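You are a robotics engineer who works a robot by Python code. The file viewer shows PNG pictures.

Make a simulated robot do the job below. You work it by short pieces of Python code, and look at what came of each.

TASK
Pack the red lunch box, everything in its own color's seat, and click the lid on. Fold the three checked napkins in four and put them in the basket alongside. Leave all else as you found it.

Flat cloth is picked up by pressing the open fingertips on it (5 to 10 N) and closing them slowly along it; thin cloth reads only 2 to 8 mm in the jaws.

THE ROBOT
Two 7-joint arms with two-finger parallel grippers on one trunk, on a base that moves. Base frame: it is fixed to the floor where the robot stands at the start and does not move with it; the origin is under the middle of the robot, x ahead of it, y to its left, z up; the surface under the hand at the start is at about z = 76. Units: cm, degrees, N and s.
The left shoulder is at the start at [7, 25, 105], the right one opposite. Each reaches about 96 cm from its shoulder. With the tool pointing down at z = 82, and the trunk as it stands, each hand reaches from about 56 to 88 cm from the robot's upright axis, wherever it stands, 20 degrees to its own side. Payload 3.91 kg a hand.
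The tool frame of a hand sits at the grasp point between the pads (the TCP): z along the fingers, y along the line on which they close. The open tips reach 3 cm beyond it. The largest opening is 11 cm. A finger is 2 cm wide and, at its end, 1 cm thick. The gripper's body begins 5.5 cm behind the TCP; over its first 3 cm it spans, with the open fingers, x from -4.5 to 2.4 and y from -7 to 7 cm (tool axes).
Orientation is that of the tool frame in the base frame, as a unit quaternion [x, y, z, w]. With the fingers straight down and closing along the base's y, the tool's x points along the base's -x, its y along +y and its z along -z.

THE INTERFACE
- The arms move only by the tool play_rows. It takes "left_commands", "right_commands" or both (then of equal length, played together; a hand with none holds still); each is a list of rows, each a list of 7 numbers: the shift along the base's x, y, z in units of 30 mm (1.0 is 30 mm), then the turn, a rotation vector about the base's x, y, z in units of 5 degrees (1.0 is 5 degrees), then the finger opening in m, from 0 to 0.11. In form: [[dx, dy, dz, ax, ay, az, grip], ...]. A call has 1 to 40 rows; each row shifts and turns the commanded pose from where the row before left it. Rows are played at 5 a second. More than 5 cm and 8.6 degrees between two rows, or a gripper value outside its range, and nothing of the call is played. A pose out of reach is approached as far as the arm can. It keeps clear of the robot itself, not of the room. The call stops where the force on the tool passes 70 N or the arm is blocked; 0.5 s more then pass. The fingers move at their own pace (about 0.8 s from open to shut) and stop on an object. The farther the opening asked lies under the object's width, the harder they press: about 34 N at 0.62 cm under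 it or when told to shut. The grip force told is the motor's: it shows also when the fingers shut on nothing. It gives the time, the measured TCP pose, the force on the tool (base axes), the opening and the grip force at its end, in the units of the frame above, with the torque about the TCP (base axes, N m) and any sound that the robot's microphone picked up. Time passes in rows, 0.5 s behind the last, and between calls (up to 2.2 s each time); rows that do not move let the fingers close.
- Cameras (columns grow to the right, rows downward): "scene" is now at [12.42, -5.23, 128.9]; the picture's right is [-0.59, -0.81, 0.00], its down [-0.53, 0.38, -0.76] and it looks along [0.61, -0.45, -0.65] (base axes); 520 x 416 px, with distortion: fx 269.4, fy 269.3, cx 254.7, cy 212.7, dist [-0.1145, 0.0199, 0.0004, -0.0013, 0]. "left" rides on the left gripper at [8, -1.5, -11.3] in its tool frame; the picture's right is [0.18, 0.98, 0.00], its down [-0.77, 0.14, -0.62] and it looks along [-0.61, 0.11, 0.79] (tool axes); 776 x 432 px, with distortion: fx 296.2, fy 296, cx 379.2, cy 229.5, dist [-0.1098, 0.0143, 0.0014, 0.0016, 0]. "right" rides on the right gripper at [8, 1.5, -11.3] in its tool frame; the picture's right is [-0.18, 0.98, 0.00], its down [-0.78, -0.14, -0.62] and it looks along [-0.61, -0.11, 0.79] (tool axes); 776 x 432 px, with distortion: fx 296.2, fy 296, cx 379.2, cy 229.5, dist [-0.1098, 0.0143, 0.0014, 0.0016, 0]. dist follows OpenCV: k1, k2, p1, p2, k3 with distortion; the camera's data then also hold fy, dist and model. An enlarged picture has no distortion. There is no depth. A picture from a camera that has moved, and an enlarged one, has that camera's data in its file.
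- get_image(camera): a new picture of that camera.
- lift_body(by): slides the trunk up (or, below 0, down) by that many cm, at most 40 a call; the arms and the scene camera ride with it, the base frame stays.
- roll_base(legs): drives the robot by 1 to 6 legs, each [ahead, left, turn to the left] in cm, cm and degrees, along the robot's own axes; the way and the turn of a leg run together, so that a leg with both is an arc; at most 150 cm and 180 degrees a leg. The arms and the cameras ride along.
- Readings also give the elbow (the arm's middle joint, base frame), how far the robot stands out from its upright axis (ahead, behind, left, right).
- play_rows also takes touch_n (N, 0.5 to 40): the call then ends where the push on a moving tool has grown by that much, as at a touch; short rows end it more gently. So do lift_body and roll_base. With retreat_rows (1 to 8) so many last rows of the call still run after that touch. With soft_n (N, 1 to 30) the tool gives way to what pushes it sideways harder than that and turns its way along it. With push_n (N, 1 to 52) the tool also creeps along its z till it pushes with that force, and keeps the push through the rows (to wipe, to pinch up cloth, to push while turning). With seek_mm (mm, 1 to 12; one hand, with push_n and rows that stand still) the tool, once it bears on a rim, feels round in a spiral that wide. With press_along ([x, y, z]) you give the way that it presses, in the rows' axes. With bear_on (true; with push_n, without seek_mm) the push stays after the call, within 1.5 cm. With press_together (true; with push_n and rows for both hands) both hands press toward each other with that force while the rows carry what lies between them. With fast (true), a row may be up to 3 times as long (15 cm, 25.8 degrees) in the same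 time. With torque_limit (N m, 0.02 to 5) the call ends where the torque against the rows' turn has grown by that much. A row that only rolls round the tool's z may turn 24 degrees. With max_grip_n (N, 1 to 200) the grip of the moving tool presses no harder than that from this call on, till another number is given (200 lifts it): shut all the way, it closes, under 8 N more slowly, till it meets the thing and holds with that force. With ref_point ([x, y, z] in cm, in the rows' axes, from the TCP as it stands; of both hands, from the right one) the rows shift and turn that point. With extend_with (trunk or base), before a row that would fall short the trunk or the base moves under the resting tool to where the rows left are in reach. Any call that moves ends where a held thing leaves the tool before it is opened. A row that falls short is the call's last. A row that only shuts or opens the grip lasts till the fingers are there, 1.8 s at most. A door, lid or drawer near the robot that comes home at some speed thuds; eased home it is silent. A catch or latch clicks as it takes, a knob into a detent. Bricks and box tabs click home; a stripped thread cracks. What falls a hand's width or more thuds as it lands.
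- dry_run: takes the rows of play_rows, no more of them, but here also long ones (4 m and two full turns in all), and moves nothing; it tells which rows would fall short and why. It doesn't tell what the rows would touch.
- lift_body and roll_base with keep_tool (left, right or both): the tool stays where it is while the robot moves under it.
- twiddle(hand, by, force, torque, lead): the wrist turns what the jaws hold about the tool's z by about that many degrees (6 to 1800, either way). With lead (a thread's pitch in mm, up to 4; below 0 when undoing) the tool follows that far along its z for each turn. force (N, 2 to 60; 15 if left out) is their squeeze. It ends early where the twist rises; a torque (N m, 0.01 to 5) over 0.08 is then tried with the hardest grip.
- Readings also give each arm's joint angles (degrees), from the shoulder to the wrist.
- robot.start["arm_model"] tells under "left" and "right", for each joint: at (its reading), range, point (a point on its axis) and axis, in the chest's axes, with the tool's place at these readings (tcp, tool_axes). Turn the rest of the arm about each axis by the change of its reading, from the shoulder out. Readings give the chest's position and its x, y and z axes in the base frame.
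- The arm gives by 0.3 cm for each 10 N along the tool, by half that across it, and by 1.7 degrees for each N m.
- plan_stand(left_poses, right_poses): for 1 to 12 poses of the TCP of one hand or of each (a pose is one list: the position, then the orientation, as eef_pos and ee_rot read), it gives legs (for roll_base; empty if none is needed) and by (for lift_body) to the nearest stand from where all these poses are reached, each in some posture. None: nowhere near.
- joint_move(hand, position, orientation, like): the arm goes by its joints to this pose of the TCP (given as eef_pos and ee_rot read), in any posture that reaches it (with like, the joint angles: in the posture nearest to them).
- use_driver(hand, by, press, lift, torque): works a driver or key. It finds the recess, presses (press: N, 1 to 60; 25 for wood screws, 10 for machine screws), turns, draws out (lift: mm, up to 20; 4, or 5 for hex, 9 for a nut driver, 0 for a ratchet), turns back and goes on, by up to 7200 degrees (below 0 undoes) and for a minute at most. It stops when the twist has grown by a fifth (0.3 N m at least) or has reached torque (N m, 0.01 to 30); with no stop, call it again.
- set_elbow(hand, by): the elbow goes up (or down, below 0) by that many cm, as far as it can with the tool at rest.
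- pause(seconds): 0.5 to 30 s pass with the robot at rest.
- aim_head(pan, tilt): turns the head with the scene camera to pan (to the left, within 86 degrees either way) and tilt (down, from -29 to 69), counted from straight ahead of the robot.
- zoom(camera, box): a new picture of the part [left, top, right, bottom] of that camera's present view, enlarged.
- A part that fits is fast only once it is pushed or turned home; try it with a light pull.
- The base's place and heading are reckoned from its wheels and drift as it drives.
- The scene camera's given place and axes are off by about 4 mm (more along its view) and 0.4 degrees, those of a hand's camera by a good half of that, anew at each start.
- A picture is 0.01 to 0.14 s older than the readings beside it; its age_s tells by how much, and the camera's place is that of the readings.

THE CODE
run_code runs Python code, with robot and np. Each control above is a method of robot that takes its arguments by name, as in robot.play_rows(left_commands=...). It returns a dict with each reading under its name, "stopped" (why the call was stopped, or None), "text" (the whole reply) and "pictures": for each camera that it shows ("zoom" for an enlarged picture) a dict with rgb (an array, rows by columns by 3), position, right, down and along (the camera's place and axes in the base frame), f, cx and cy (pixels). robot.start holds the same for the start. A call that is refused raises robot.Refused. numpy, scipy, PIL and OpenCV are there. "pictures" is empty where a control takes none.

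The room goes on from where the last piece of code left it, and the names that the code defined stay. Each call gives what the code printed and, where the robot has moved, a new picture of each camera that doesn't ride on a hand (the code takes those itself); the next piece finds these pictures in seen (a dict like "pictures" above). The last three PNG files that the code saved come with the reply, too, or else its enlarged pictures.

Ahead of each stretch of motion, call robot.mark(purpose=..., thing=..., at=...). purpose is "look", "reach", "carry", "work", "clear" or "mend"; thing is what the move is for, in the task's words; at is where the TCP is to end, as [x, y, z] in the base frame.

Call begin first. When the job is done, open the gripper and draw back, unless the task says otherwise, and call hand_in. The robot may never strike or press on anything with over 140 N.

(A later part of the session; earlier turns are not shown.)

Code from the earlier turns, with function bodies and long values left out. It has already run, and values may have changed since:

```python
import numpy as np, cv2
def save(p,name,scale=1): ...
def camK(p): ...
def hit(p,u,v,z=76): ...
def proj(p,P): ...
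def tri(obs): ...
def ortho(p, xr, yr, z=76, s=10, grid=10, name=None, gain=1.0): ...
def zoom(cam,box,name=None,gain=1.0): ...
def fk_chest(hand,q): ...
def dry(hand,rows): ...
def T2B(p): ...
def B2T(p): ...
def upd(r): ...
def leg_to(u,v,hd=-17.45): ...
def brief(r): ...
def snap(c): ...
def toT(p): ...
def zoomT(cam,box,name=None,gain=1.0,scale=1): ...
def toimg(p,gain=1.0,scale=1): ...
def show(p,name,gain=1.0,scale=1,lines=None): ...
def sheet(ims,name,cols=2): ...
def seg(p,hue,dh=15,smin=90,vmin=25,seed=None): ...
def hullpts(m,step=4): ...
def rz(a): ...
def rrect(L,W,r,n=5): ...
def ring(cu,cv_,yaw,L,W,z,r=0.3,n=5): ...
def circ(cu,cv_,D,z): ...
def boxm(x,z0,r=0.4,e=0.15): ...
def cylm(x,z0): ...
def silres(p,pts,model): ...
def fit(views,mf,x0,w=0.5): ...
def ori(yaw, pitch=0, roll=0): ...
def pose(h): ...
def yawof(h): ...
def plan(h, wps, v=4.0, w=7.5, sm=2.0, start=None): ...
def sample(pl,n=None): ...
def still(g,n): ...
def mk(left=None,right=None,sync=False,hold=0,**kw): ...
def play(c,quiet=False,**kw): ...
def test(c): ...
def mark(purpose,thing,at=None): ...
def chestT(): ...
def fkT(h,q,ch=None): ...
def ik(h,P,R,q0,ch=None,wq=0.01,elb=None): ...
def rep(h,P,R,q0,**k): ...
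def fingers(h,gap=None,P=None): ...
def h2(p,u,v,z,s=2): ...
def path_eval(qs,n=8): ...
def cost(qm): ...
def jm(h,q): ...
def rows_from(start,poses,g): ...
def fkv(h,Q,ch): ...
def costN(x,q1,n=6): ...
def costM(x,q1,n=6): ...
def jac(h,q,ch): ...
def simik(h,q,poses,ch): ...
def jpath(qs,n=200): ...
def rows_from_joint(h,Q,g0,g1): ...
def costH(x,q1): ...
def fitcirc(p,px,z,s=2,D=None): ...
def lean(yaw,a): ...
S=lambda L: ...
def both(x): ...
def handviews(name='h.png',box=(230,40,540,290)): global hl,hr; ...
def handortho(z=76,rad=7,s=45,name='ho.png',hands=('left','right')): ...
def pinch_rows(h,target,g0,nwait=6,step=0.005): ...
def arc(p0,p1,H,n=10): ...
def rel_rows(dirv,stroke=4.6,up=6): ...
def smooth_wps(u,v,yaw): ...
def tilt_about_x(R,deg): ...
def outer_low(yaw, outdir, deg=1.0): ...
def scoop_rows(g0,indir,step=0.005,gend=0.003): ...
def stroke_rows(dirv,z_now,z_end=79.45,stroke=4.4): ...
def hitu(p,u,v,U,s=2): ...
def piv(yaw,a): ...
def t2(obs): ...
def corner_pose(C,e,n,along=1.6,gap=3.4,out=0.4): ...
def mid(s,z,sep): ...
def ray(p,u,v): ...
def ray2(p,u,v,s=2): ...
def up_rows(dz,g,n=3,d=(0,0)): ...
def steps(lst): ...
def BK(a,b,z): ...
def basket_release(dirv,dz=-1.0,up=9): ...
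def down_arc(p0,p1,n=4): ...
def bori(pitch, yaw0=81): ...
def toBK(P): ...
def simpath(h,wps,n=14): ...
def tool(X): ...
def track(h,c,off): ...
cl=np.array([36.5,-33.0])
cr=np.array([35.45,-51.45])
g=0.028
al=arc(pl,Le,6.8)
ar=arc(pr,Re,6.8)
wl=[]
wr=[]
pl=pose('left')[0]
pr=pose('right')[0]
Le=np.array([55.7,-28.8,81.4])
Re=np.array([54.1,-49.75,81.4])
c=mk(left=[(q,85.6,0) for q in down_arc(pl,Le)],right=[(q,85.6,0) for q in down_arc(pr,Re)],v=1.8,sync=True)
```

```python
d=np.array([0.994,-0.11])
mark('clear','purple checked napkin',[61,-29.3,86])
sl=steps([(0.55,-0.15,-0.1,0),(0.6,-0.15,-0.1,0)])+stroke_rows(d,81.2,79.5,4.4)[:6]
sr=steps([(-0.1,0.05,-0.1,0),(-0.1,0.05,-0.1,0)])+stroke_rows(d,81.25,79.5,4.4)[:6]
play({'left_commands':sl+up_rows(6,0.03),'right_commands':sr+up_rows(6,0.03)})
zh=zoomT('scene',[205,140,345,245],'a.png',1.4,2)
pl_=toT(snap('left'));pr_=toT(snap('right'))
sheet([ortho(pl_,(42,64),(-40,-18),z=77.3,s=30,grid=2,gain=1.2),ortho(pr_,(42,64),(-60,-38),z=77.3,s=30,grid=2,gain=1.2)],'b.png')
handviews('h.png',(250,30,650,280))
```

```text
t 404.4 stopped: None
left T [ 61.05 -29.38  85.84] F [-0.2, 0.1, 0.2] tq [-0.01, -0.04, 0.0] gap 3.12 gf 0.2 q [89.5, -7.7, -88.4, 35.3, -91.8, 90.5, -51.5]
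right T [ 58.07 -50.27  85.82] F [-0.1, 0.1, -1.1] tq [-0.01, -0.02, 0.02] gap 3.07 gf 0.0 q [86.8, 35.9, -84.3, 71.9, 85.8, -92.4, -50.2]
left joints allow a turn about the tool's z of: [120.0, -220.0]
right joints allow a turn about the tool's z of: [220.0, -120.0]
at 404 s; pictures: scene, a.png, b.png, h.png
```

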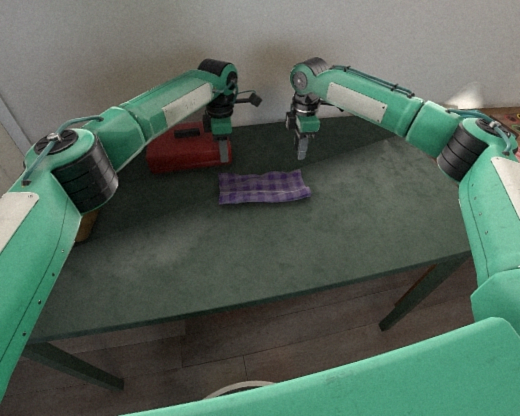

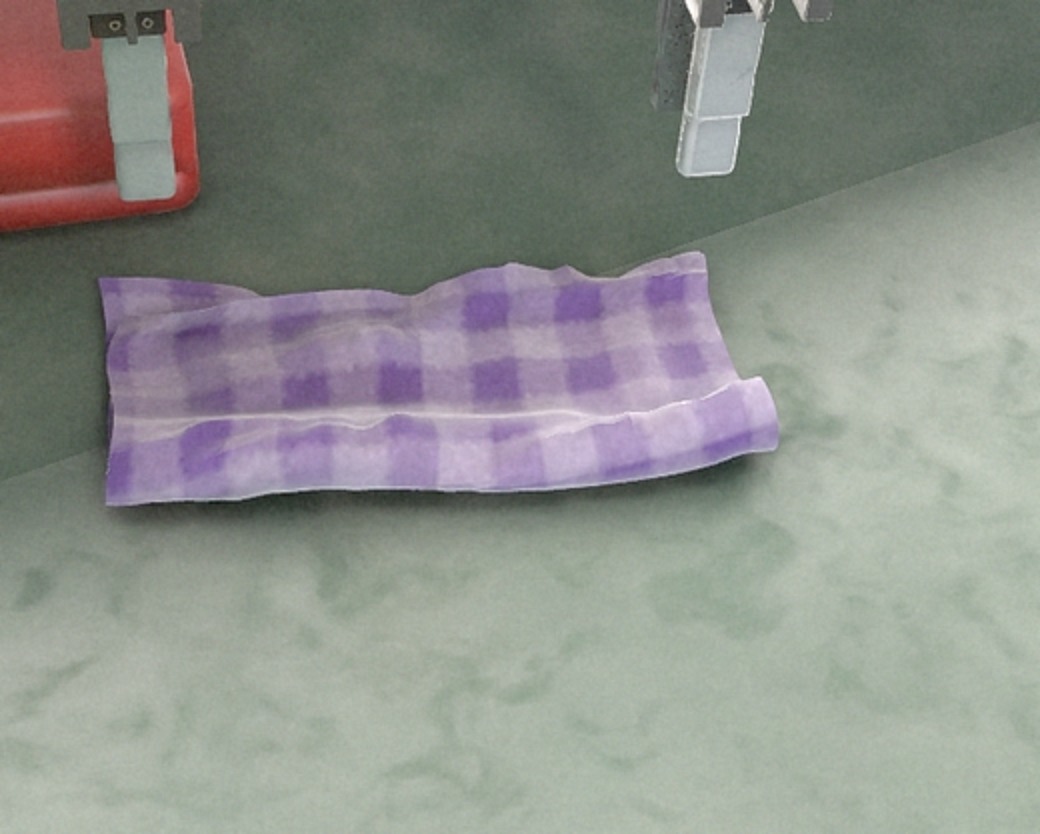

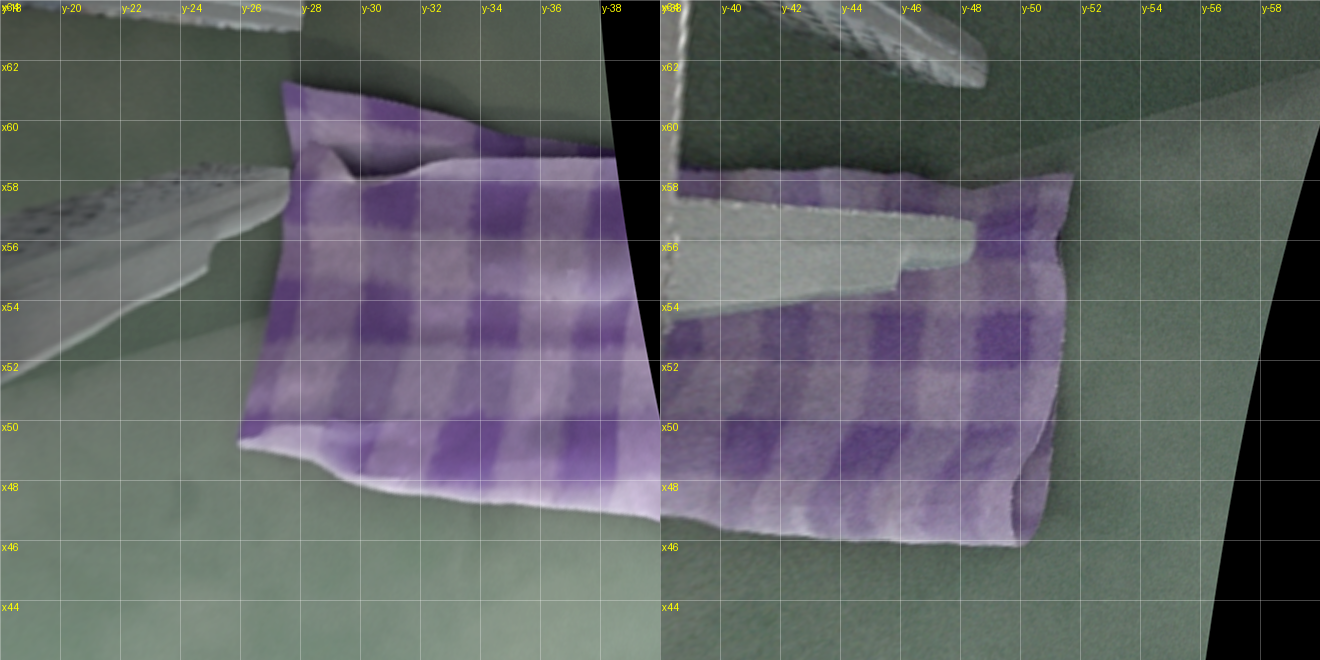

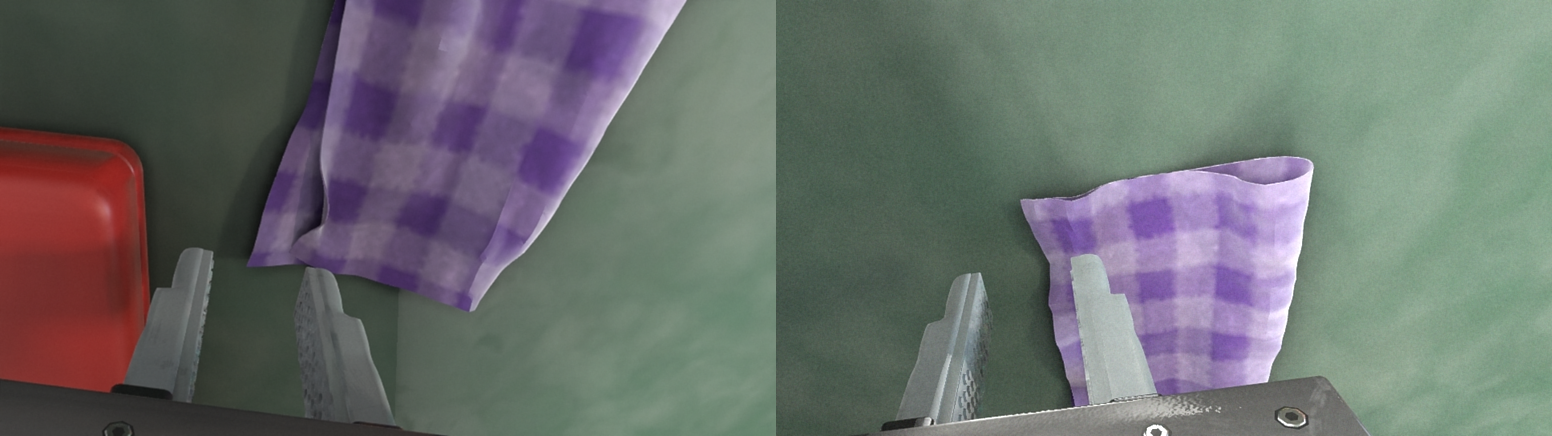

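```python
nR=np.array([0.09,1.0]);nR/=np.linalg.norm(nR)
pl=pose('left')[0];pr=pose('right')[0]
mark('reach','purple checked napkin',[52.3,-49.4,82.6])
c=mk(left=[((57,-22,88),None,0.04),((49,-6,89),84,0.054)],right=[((55,-50,85.5),40,0.044),((52.3,-49.4,82.8),outer_low(-5.2,-nR,1.0),0.046)],v=3.0,w=8.3,sync=True)
if test(c):
    play(c,quiet=True)
    zh=zoomT('scene',[205,140,345,245],'a.png',1.4,2)
    ortho(toT(snap('right')),(42,64),(-56,-28),z=76.5,s=32,grid=1,name='b.png',gain=1.2)
    ortho(zh,(42,66),(-56,-22),z=76.8,s=26,grid=2,name='c.png',gain=1.3)
```

```text
13 rows: every row is in reach
at 408 s; pictures: scene, a.png, b.png, c.png
```

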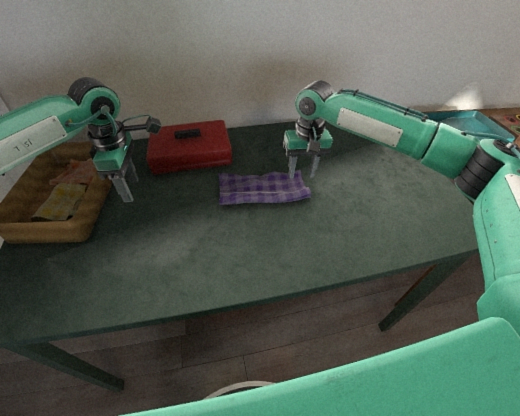

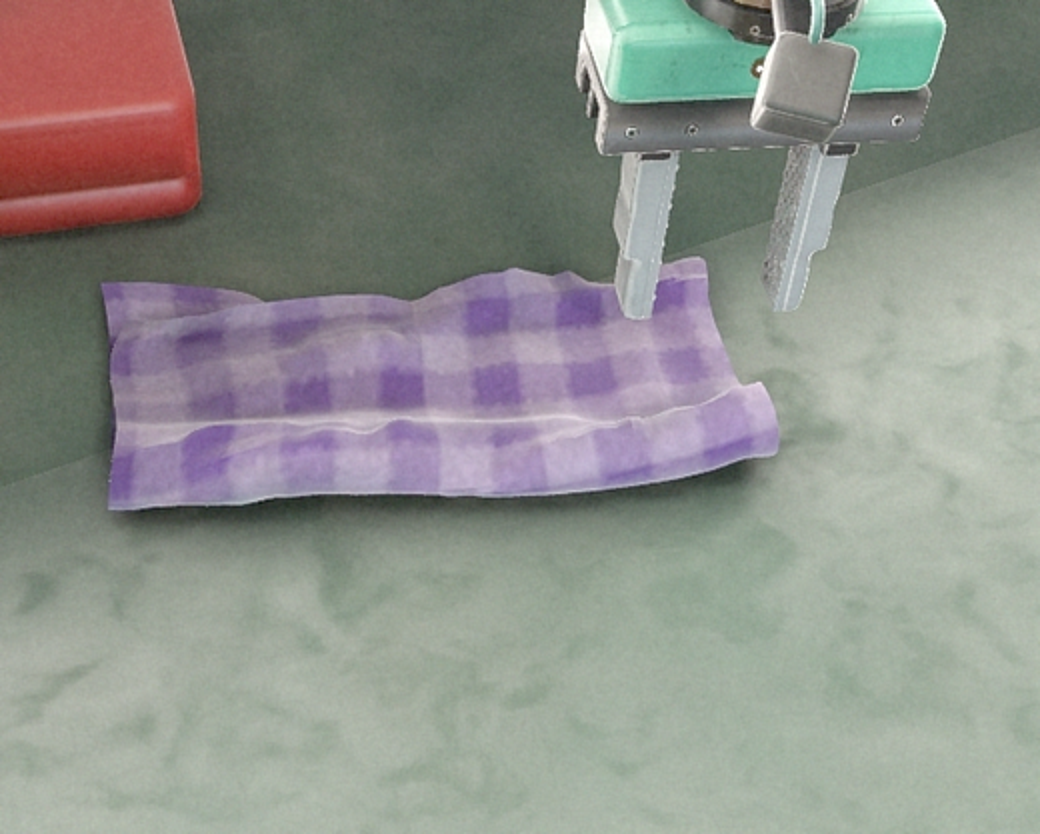

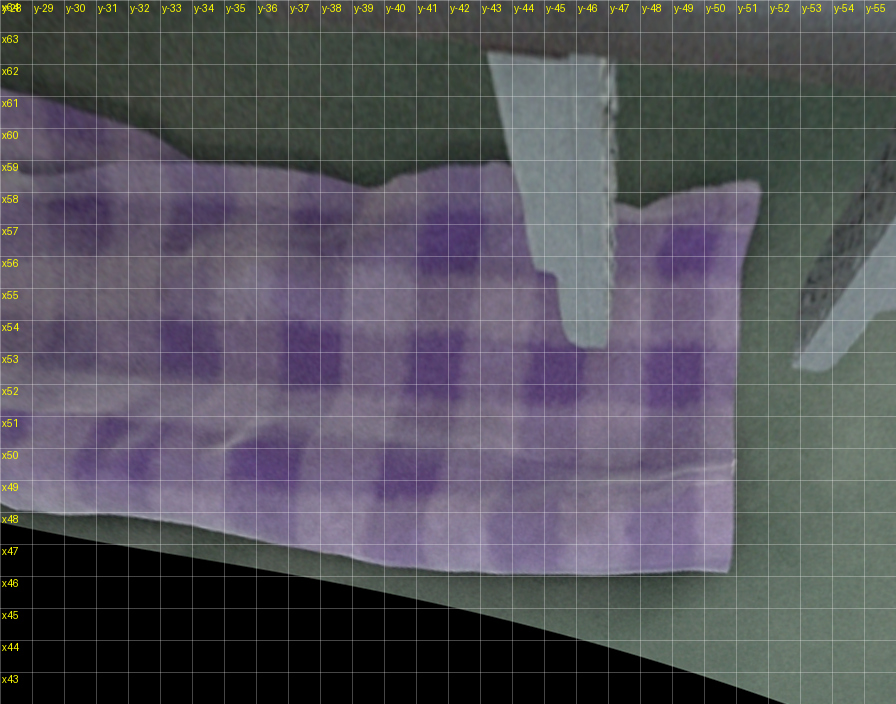

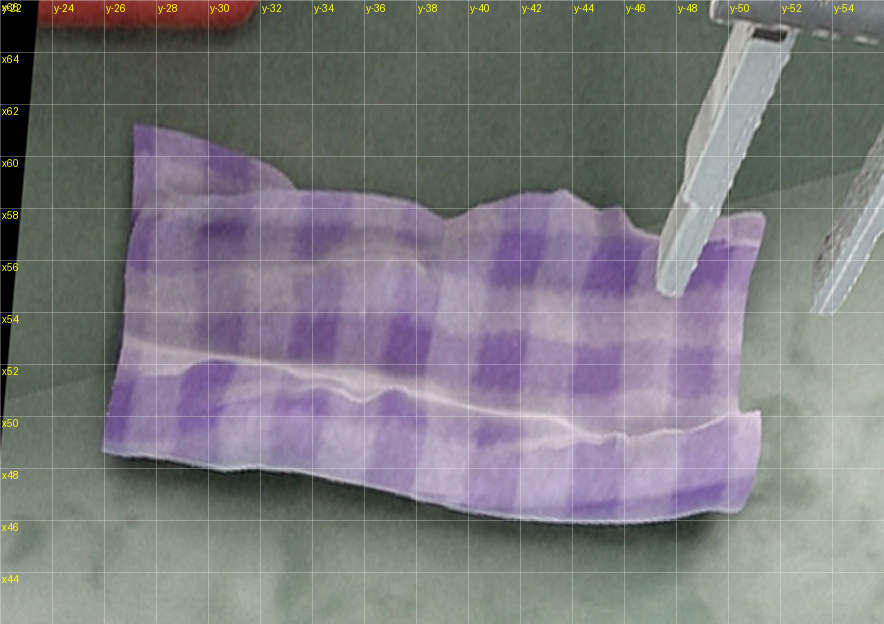

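```python
mark('work','purple checked napkin',[52.5,-47.1,79.2])
c=mk(right=[((52.3,-49.25,80.2),None,0.046,1.7),((52.3,-49.25,79.45),None,None,0.7)],sm=1.0)
play(c,quiet=True)
r=play({'right_commands':still(0.046,4)+scoop_rows(0.046,nR)+still(0,1)},push_n=8)
zr0=zoomT('right',[200,40,560,320],'c.png',1.1,1.2)
if r['right_finger_gap']>=0.235:
    pr=pose('right')[0]; Re=np.array([54.3,-30.2,81.5])
    w=arc(pr,Re,6.2); n=len(w)
    w=[(q[0],ori(-5.2-5*(i+1)/n),0) for i,q in enumerate(w)]
    c=mk(right=w,v=1.8)
    if test(c):
        mark('work','purple checked napkin',Re)
        play(c)
zh=zoomT('scene',[200,135,320,235],'a.png',1.4,2)
ortho(toT(snap('right')),(44,64),(-46,-22),z=76.8,s=32,grid=1,name='b.png',gain=1.2);
```

```text
t 412.5 stopped: None
left T [48.97 -6.08 89.07] F [-0.2, 0.0, 0.2] tq [-0.01, -0.03, 0.01] gap 5.41 gf 0.0 q [90.6, 35.8, -86.5, 92.2, -90.1, 93.8, -39.4]
right T [ 52.54 -47.12  79.15] F [-0.7, -2.6, 8.6] tq [0.0, -0.01, 0.01] gap 0.47 gf 5.9 q [79.2, 39.4, -83.6, 84.4, 82.2, -87.5, 50.2]
right joints allow a turn about the tool's z of: [120.0, -220.0]
15 rows: every row is in reach
t 416.1 stopped: None
left T [49.   -6.01 89.03] F [-0.4, 0.0, 0.5] tq [-0.01, -0.06, 0.01] gap 5.41 gf 0.0 q [90.7, 35.8, -86.4, 92.4, -90.0, 93.9, -39.4]
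right T [ 54.25 -30.1   81.08] F [-0.1, 0.0, -0.8] tq [0.02, -0.02, 0.02] gap 0.26 gf 33.8 q [81.7, 18.6, -83.7, 73.7, 81.7, -91.4, 64.4]
right joints allow a turn about the tool's z of: [110.0, -230.0]
at 416 s; pictures: scene, c.png, a.png, b.png
```

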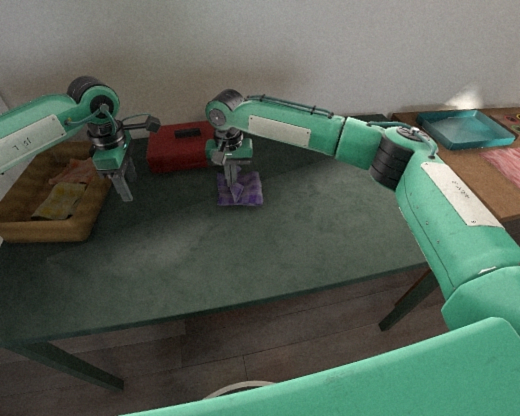

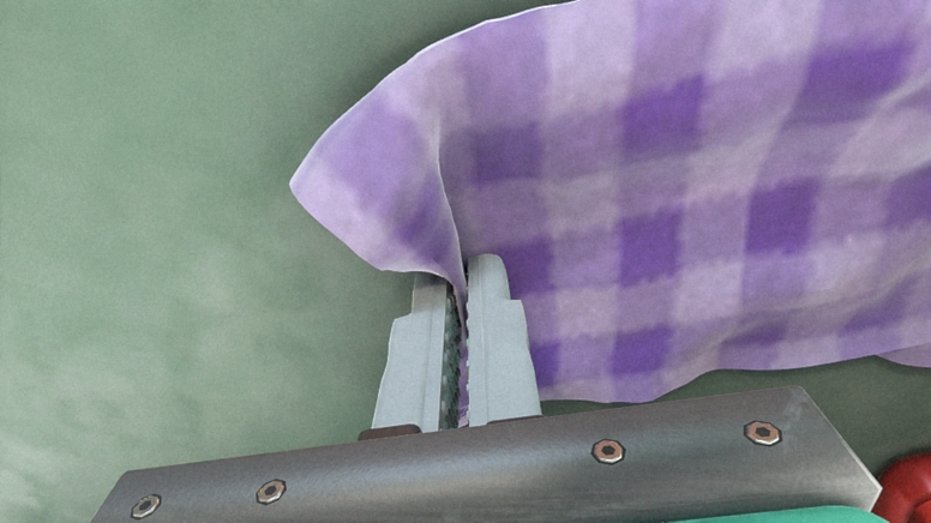

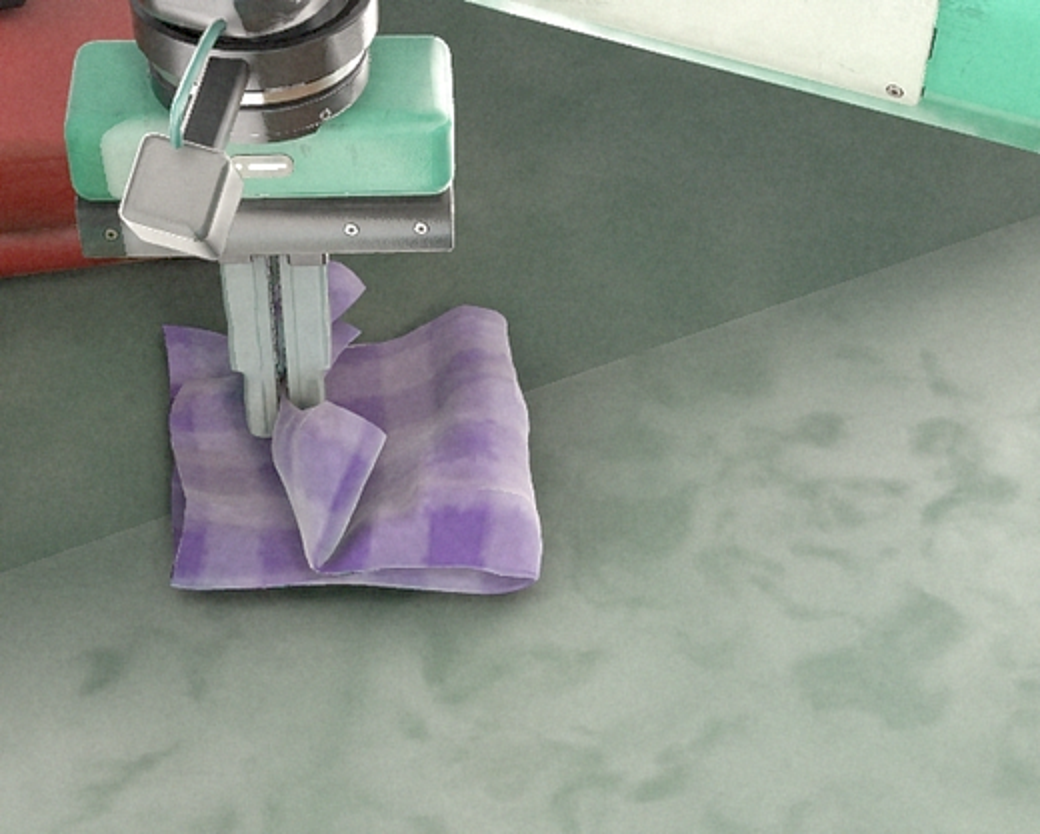

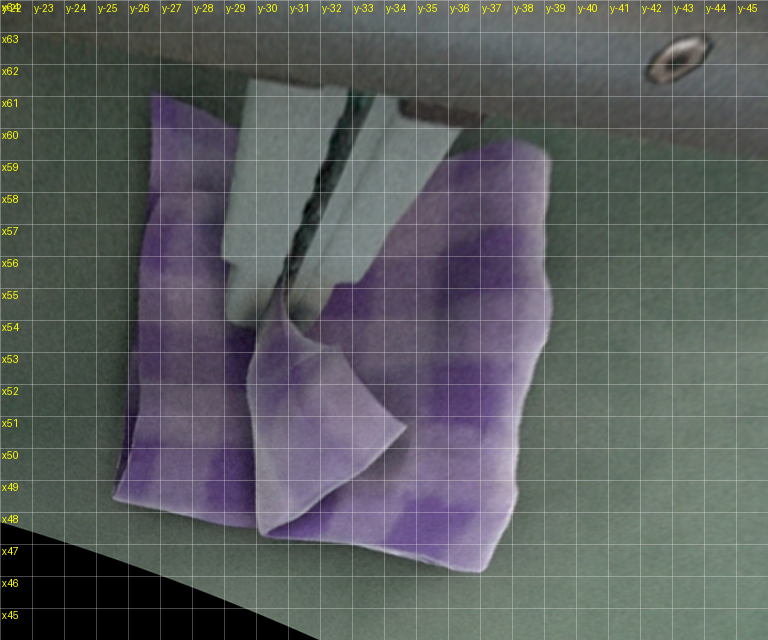

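```python
d=np.array([0.15,0.99])
R_=steps([(d[0]*0.4,d[1]*0.4,0,0),(d[0]*0.4,d[1]*0.4,-0.05,0)])+stroke_rows(d,81.03,79.5,4.6)+up_rows(7,0.036)
mark('clear','purple checked napkin',[55,-24.8,86.5])
play({'right_commands':R_})
zh=zoomT('scene',[200,140,300,225],'a.png',1.4,2)
zr=zoomT('right',[140,20,500,280],'b.png',1.2,1.5)
ortho(toT(snap('right')),(44,64),(-46,-22),z=77.2,s=32,grid=1,name='c.png',gain=1.2);
```

```text
t 419.8 stopped: None
left T [49.   -5.99 89.02] F [-0.1, 0.1, 0.3] tq [-0.03, -0.02, 0.01] gap 5.41 gf 0.1 q [90.5, 35.8, -86.5, 92.4, -90.1, 93.7, -39.3]
right T [ 55.12 -24.85  86.53] F [-0.2, 0.0, -1.1] tq [0.01, -0.03, 0.01] gap 3.56 gf 0.0 q [86.2, 11.4, -82.5, 67.4, 84.1, -94.9, 65.6]
right joints allow a turn about the tool's z of: [110.0, -230.0]
at 420 s; pictures: scene, a.png, b.png, c.png
```

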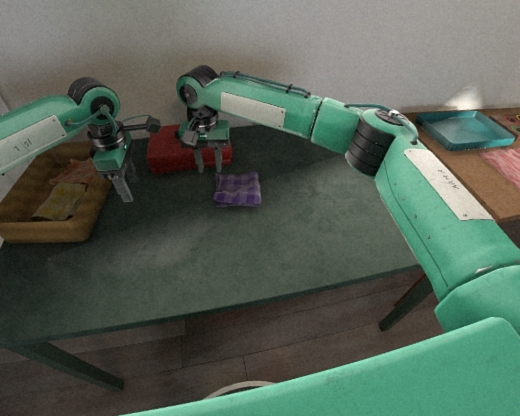

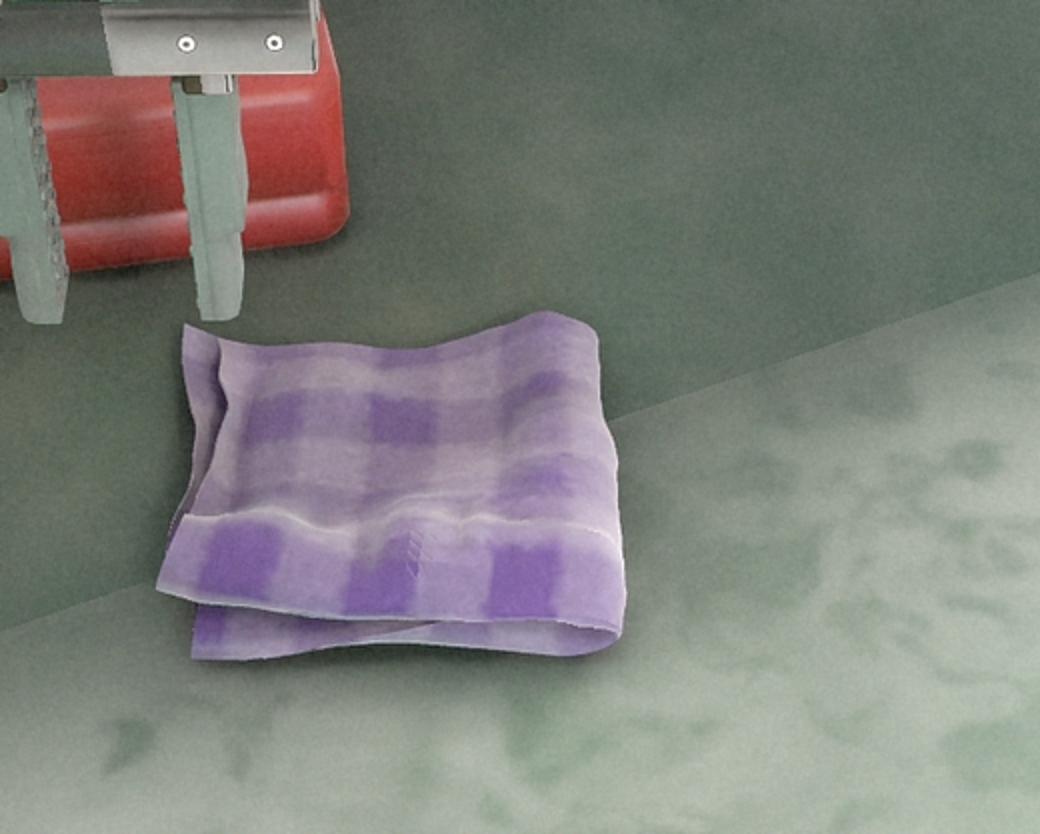

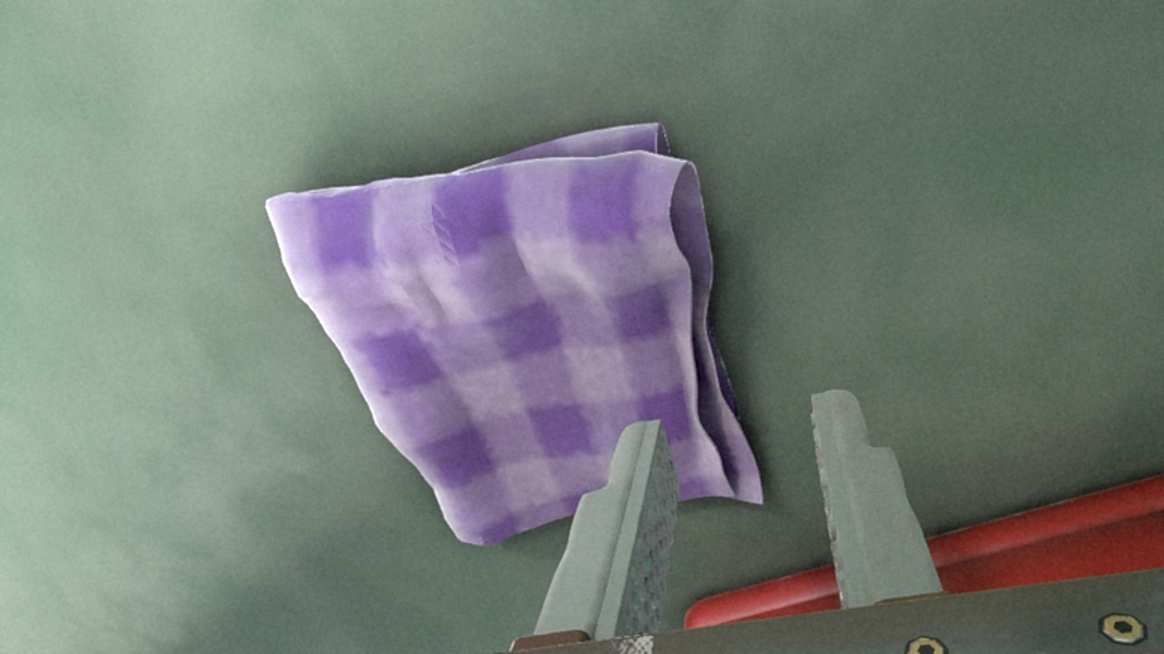

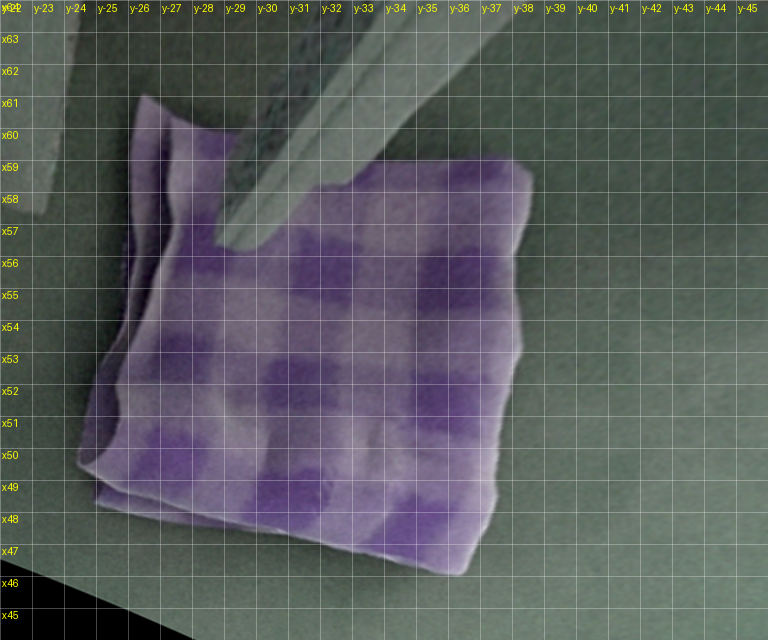

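```python
nI=np.array([0.982,-0.187]); E=np.array([47.3,-31.0]); g0=0.052
cen=E+nI*(g0*100/2-0.6); print(cen)
mark('reach','purple checked napkin',[*cen,84.0])
c=mk(left=[((49,-8,89),None,g0,0.6),((49.2,-24,87),None,g0),((*cen,84.0),outer_low(79.2,-nI,1.3),g0,2.5)],right=[((50,-38,90),None,0.04),((33,-60,94),0,0.05)],v=3.4,w=8.3,sync=True)
print('cam-body',np.linalg.norm(track('left',c,(8,-1.5,-11.3))-track('right',c,(0,0,-8)),axis=1).round(1))
if test(c):
    play(c,quiet=True)
    ortho(toT(snap('left')),(42,64),(-42,-20),z=76.8,s=32,grid=1,name='a.png')
    zl=zoomT('left',[200,0,560,290],'b.png',0.9,1.5)
```

```text
[ 49.264 -31.374]
cam-body [13.7 14.7 16.5 18.4 19.7 20.1 19.8 19.8 20.  20.6 21.8 23.3 25.  26.3
 26.9]
15 rows: every row is in reach
at 424 s; pictures: scene, a.png, b.png
```

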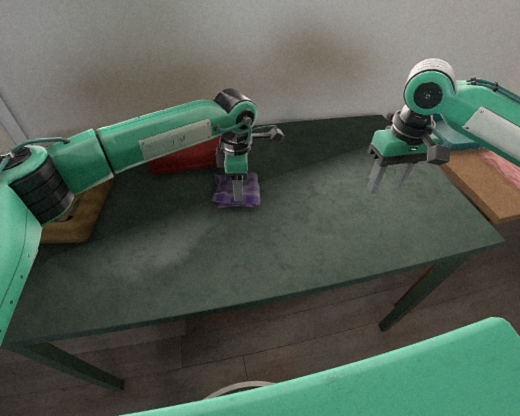

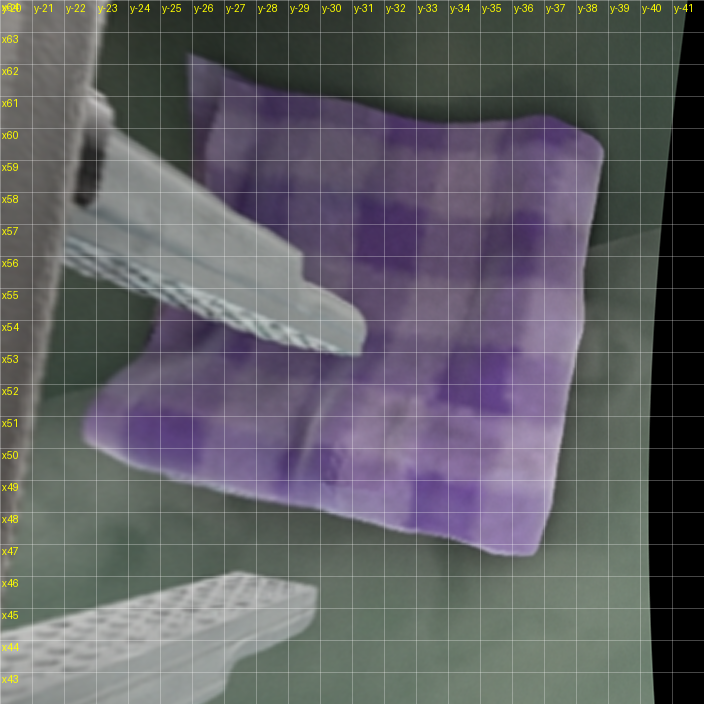

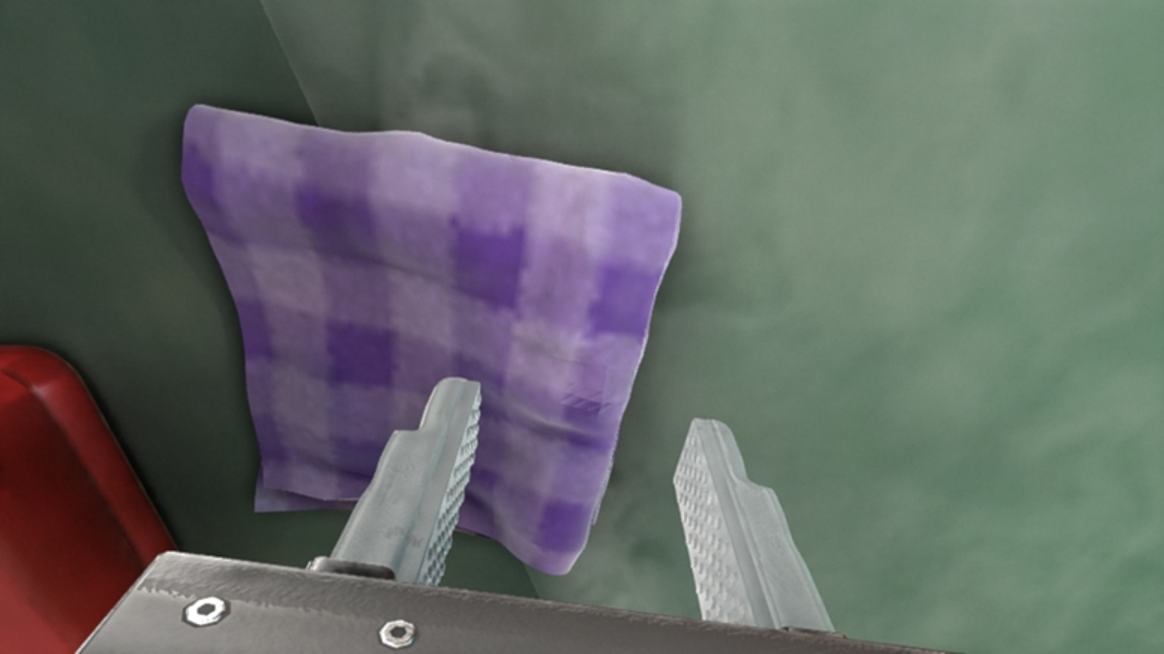

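```python
cen=np.array([49.65,-31.5])
mark('work','purple checked napkin',[52.1,-32,79.3])
c=mk(left=[((*cen,80.6),None,g0,1.7),((*cen,79.55),None,None,0.7)],sm=1.0)
play(c,quiet=True)
play({'left_commands':still(g0,4)+scoop_rows(g0,nI)+still(0,2)},push_n=8)
mark('carry','purple checked napkin',[52.6,-32.1,83.8])
play({'left_commands':steps([(0,0,0.8,0),(0.2,0,1.4,0),(0.2,0,1.5,0),(0.1,0,1.0,0)])})
zh=zoomT('scene',[195,140,295,225],'a.png',1.4,2)
zoomT('left',[200,20,540,290],'b.png',1.0,1.4);
```

```text
t 429.6 stopped: None
left T [ 52.04 -31.94  79.33] F [-1.2, 1.1, 7.1] tq [0.03, -0.03, 0.01] gap 0.65 gf 25.0 q [84.2, 0.5, -90.7, 62.9, -96.1, 85.8, -38.2]
right T [ 32.94 -59.95  94.02] F [-0.1, 0.2, -1.1] tq [-0.02, -0.03, 0.0] gap 4.86 gf 0.0 q [86.6, 71.4, -72.4, 119.6, 95.9, -102.8, 48.6]
left joints allow a turn about the tool's z of: [130.0, -210.0]
t 430.9 stopped: None
left T [ 52.56 -31.88  83.7 ] F [0.0, 0.0, 0.1] tq [-0.01, -0.02, 0.0] gap 0.29 gf 12.8 q [87.4, 0.5, -88.9, 62.6, -93.9, 89.0, -38.7]
right T [ 32.97 -59.96  94.01] F [0.0, 0.1, -1.1] tq [0.0, -0.02, 0.0] gap 4.86 gf 0.3 q [86.6, 71.5, -72.4, 119.7, 95.9, -102.8, 48.7]
left joints allow a turn about the tool's z of: [130.0, -210.0]
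at 431 s; pictures: scene, a.png, b.png
```

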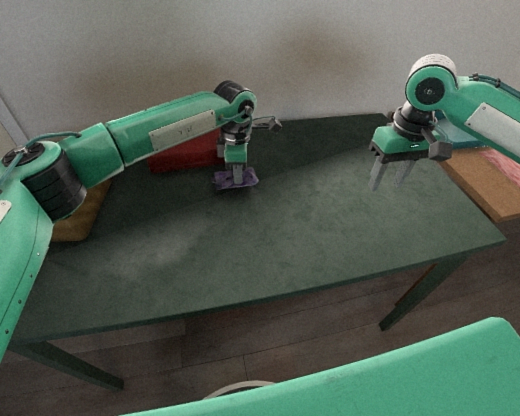

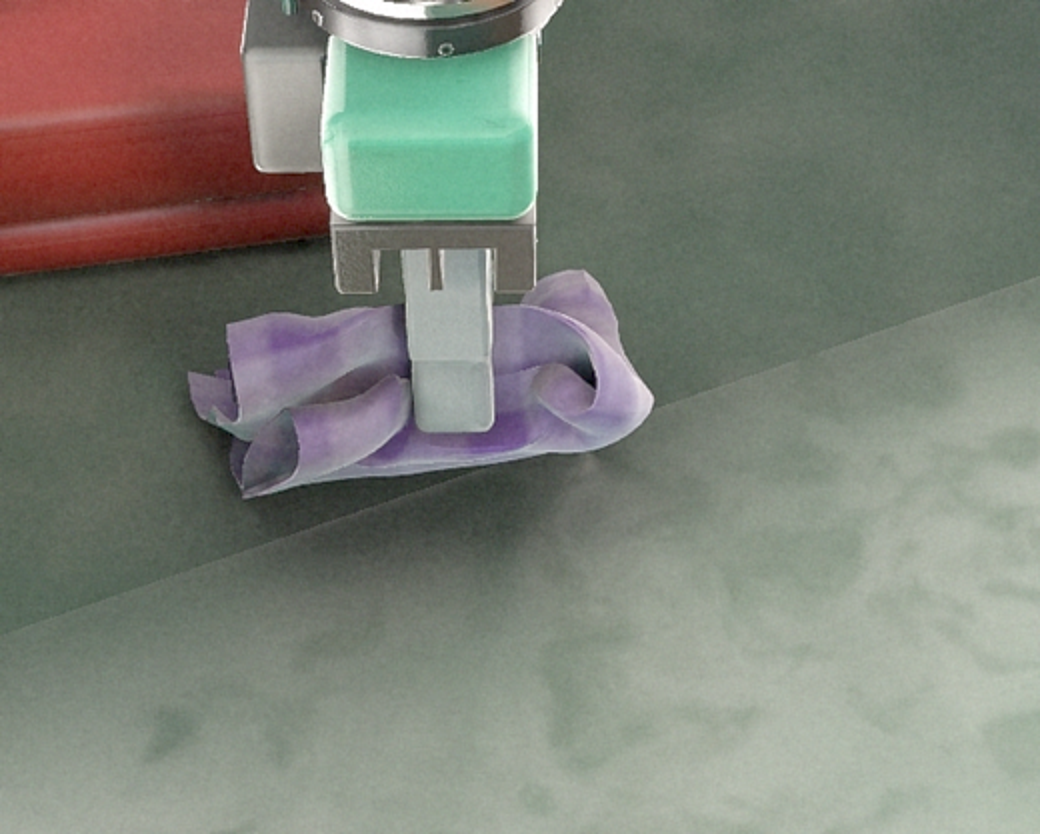

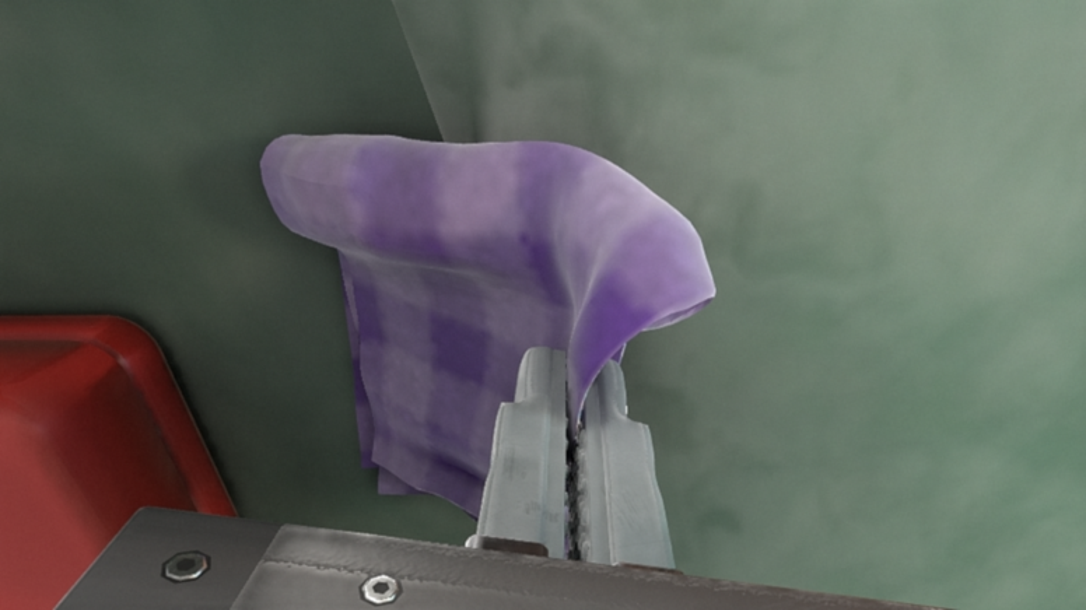

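```python
c=mk(left=[((52.6,-31,89),None,0,2.0),((52,-24,96),ori(80,5),0,2.8),((53,-3,99),bori(12),0,3.4),(BK(-7,0,98.5),bori(17),0,3.2),(BK(-6,2.3,94.5),bori(17),0,2.0)],sm=2.5)
if test(c):
    mark('carry','purple checked napkin',BK(-6,2.3,94.5))
    play(c)
    zs=zoomT('scene',[0,135,120,235],'a.png',1.5,2)
    zl=zoomT('left',[150,0,620,300],'b.png',1.2,1.5)
```

```text
24 rows: every row is in reach
t 436.9 stopped: None
left T [56.23 19.38 94.45] F [-0.3, 0.2, 0.1] tq [-0.02, -0.03, 0.0] gap 0.29 gf 12.4 q [91.9, 56.2, -81.0, 81.4, -95.2, 84.2, -74.1]
right T [ 32.98 -59.87  94.02] F [-0.4, 0.0, -1.1] tq [0.02, -0.06, 0.0] gap 4.86 gf 0.1 q [86.6, 71.5, -72.4, 119.6, 95.8, -102.7, 48.5]
left joints allow a turn about the tool's z of: [90.0, -240.0]
at 437 s; pictures: scene, a.png, b.png
```

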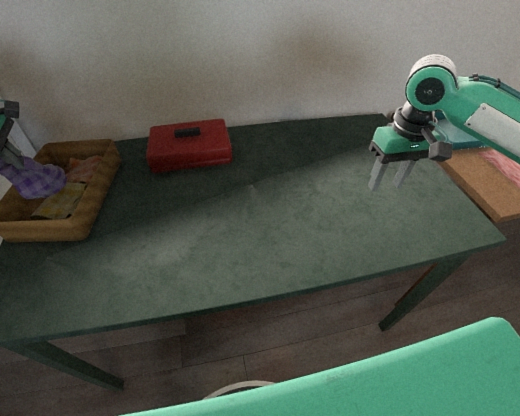

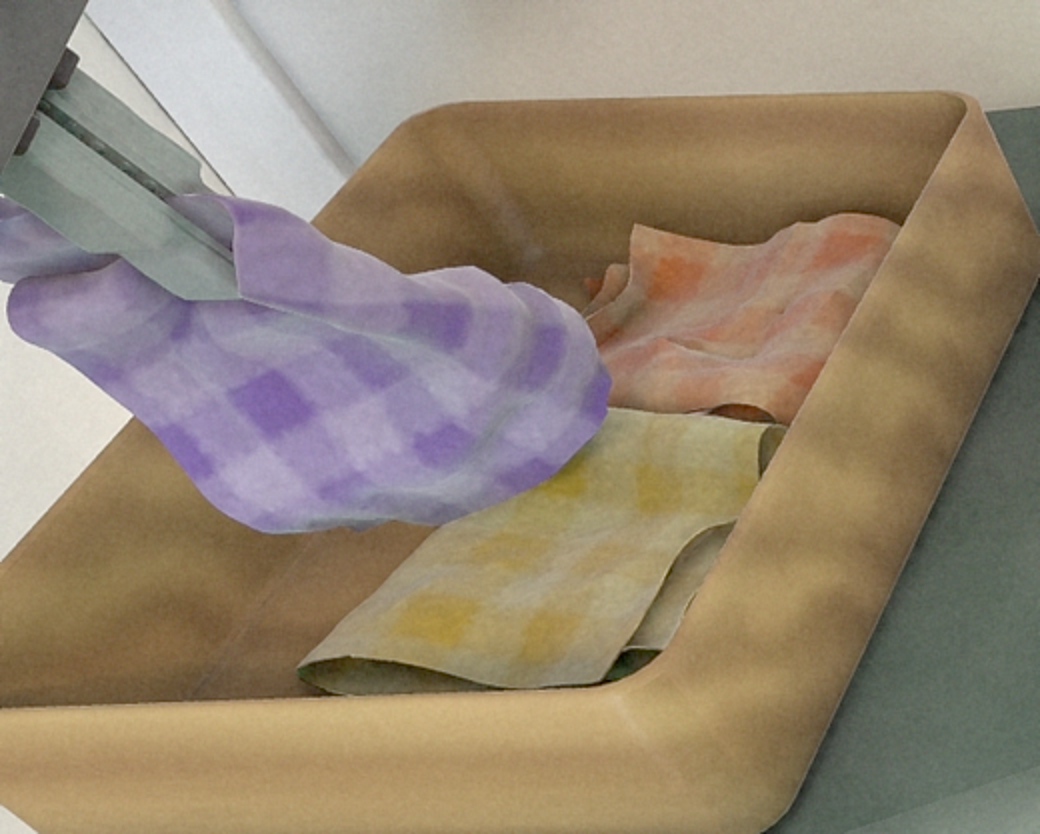

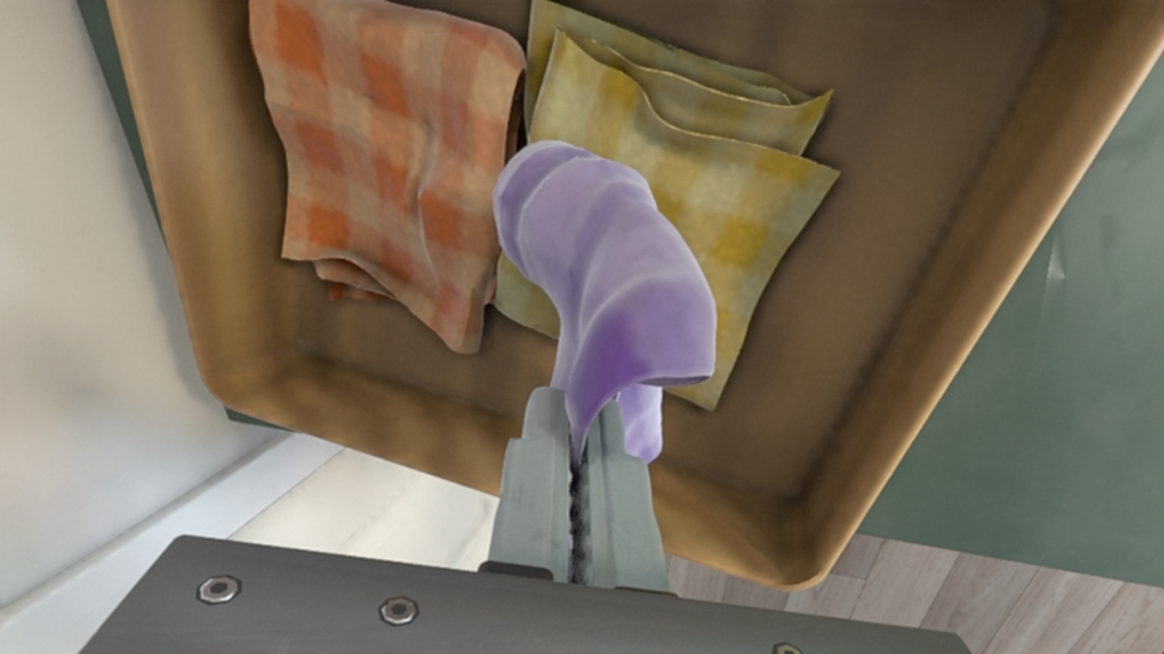

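```python
c=mk(left=[(BK(-4.8,2.3,90.5),bori(20),0,1.8),(BK(-5.8,2.3,88),bori(21),0,1.5),(BK(-7.8,2.3,85.3),bori(19),0,1.5),(BK(-9.7,2.3,83.0),bori(15),0,1.4),(BK(-10.2,2.3,82.3),bori(13),0,1.0)],sm=1.5)
if test(c):
    mark('carry','purple checked napkin',BK(-10.2,2.3,82.3))
    play(c)
    zs=zoomT('scene',[0,140,120,240],'a.png',1.5,2)
    zl=zoomT('left',[150,0,620,300],'b.png',1.2,1.5)
```

```text
11 rows: every row is in reach
t 439.5 stopped: None
left T [52.02 20.1  82.29] F [-0.1, 0.1, 0.3] tq [-0.03, -0.01, 0.0] gap 0.29 gf 12.5 q [81.3, 61.2, -83.6, 88.4, -98.2, 76.0, -71.4]
right T [ 32.99 -59.87  94.02] F [-0.1, 0.1, -1.1] tq [0.0, -0.03, 0.0] gap 4.86 gf 0.0 q [86.5, 71.5, -72.4, 119.6, 95.8, -102.7, 48.5]
left joints allow a turn about the tool's z of: [100.0, -240.0]
at 440 s; pictures: scene, a.png, b.png
```

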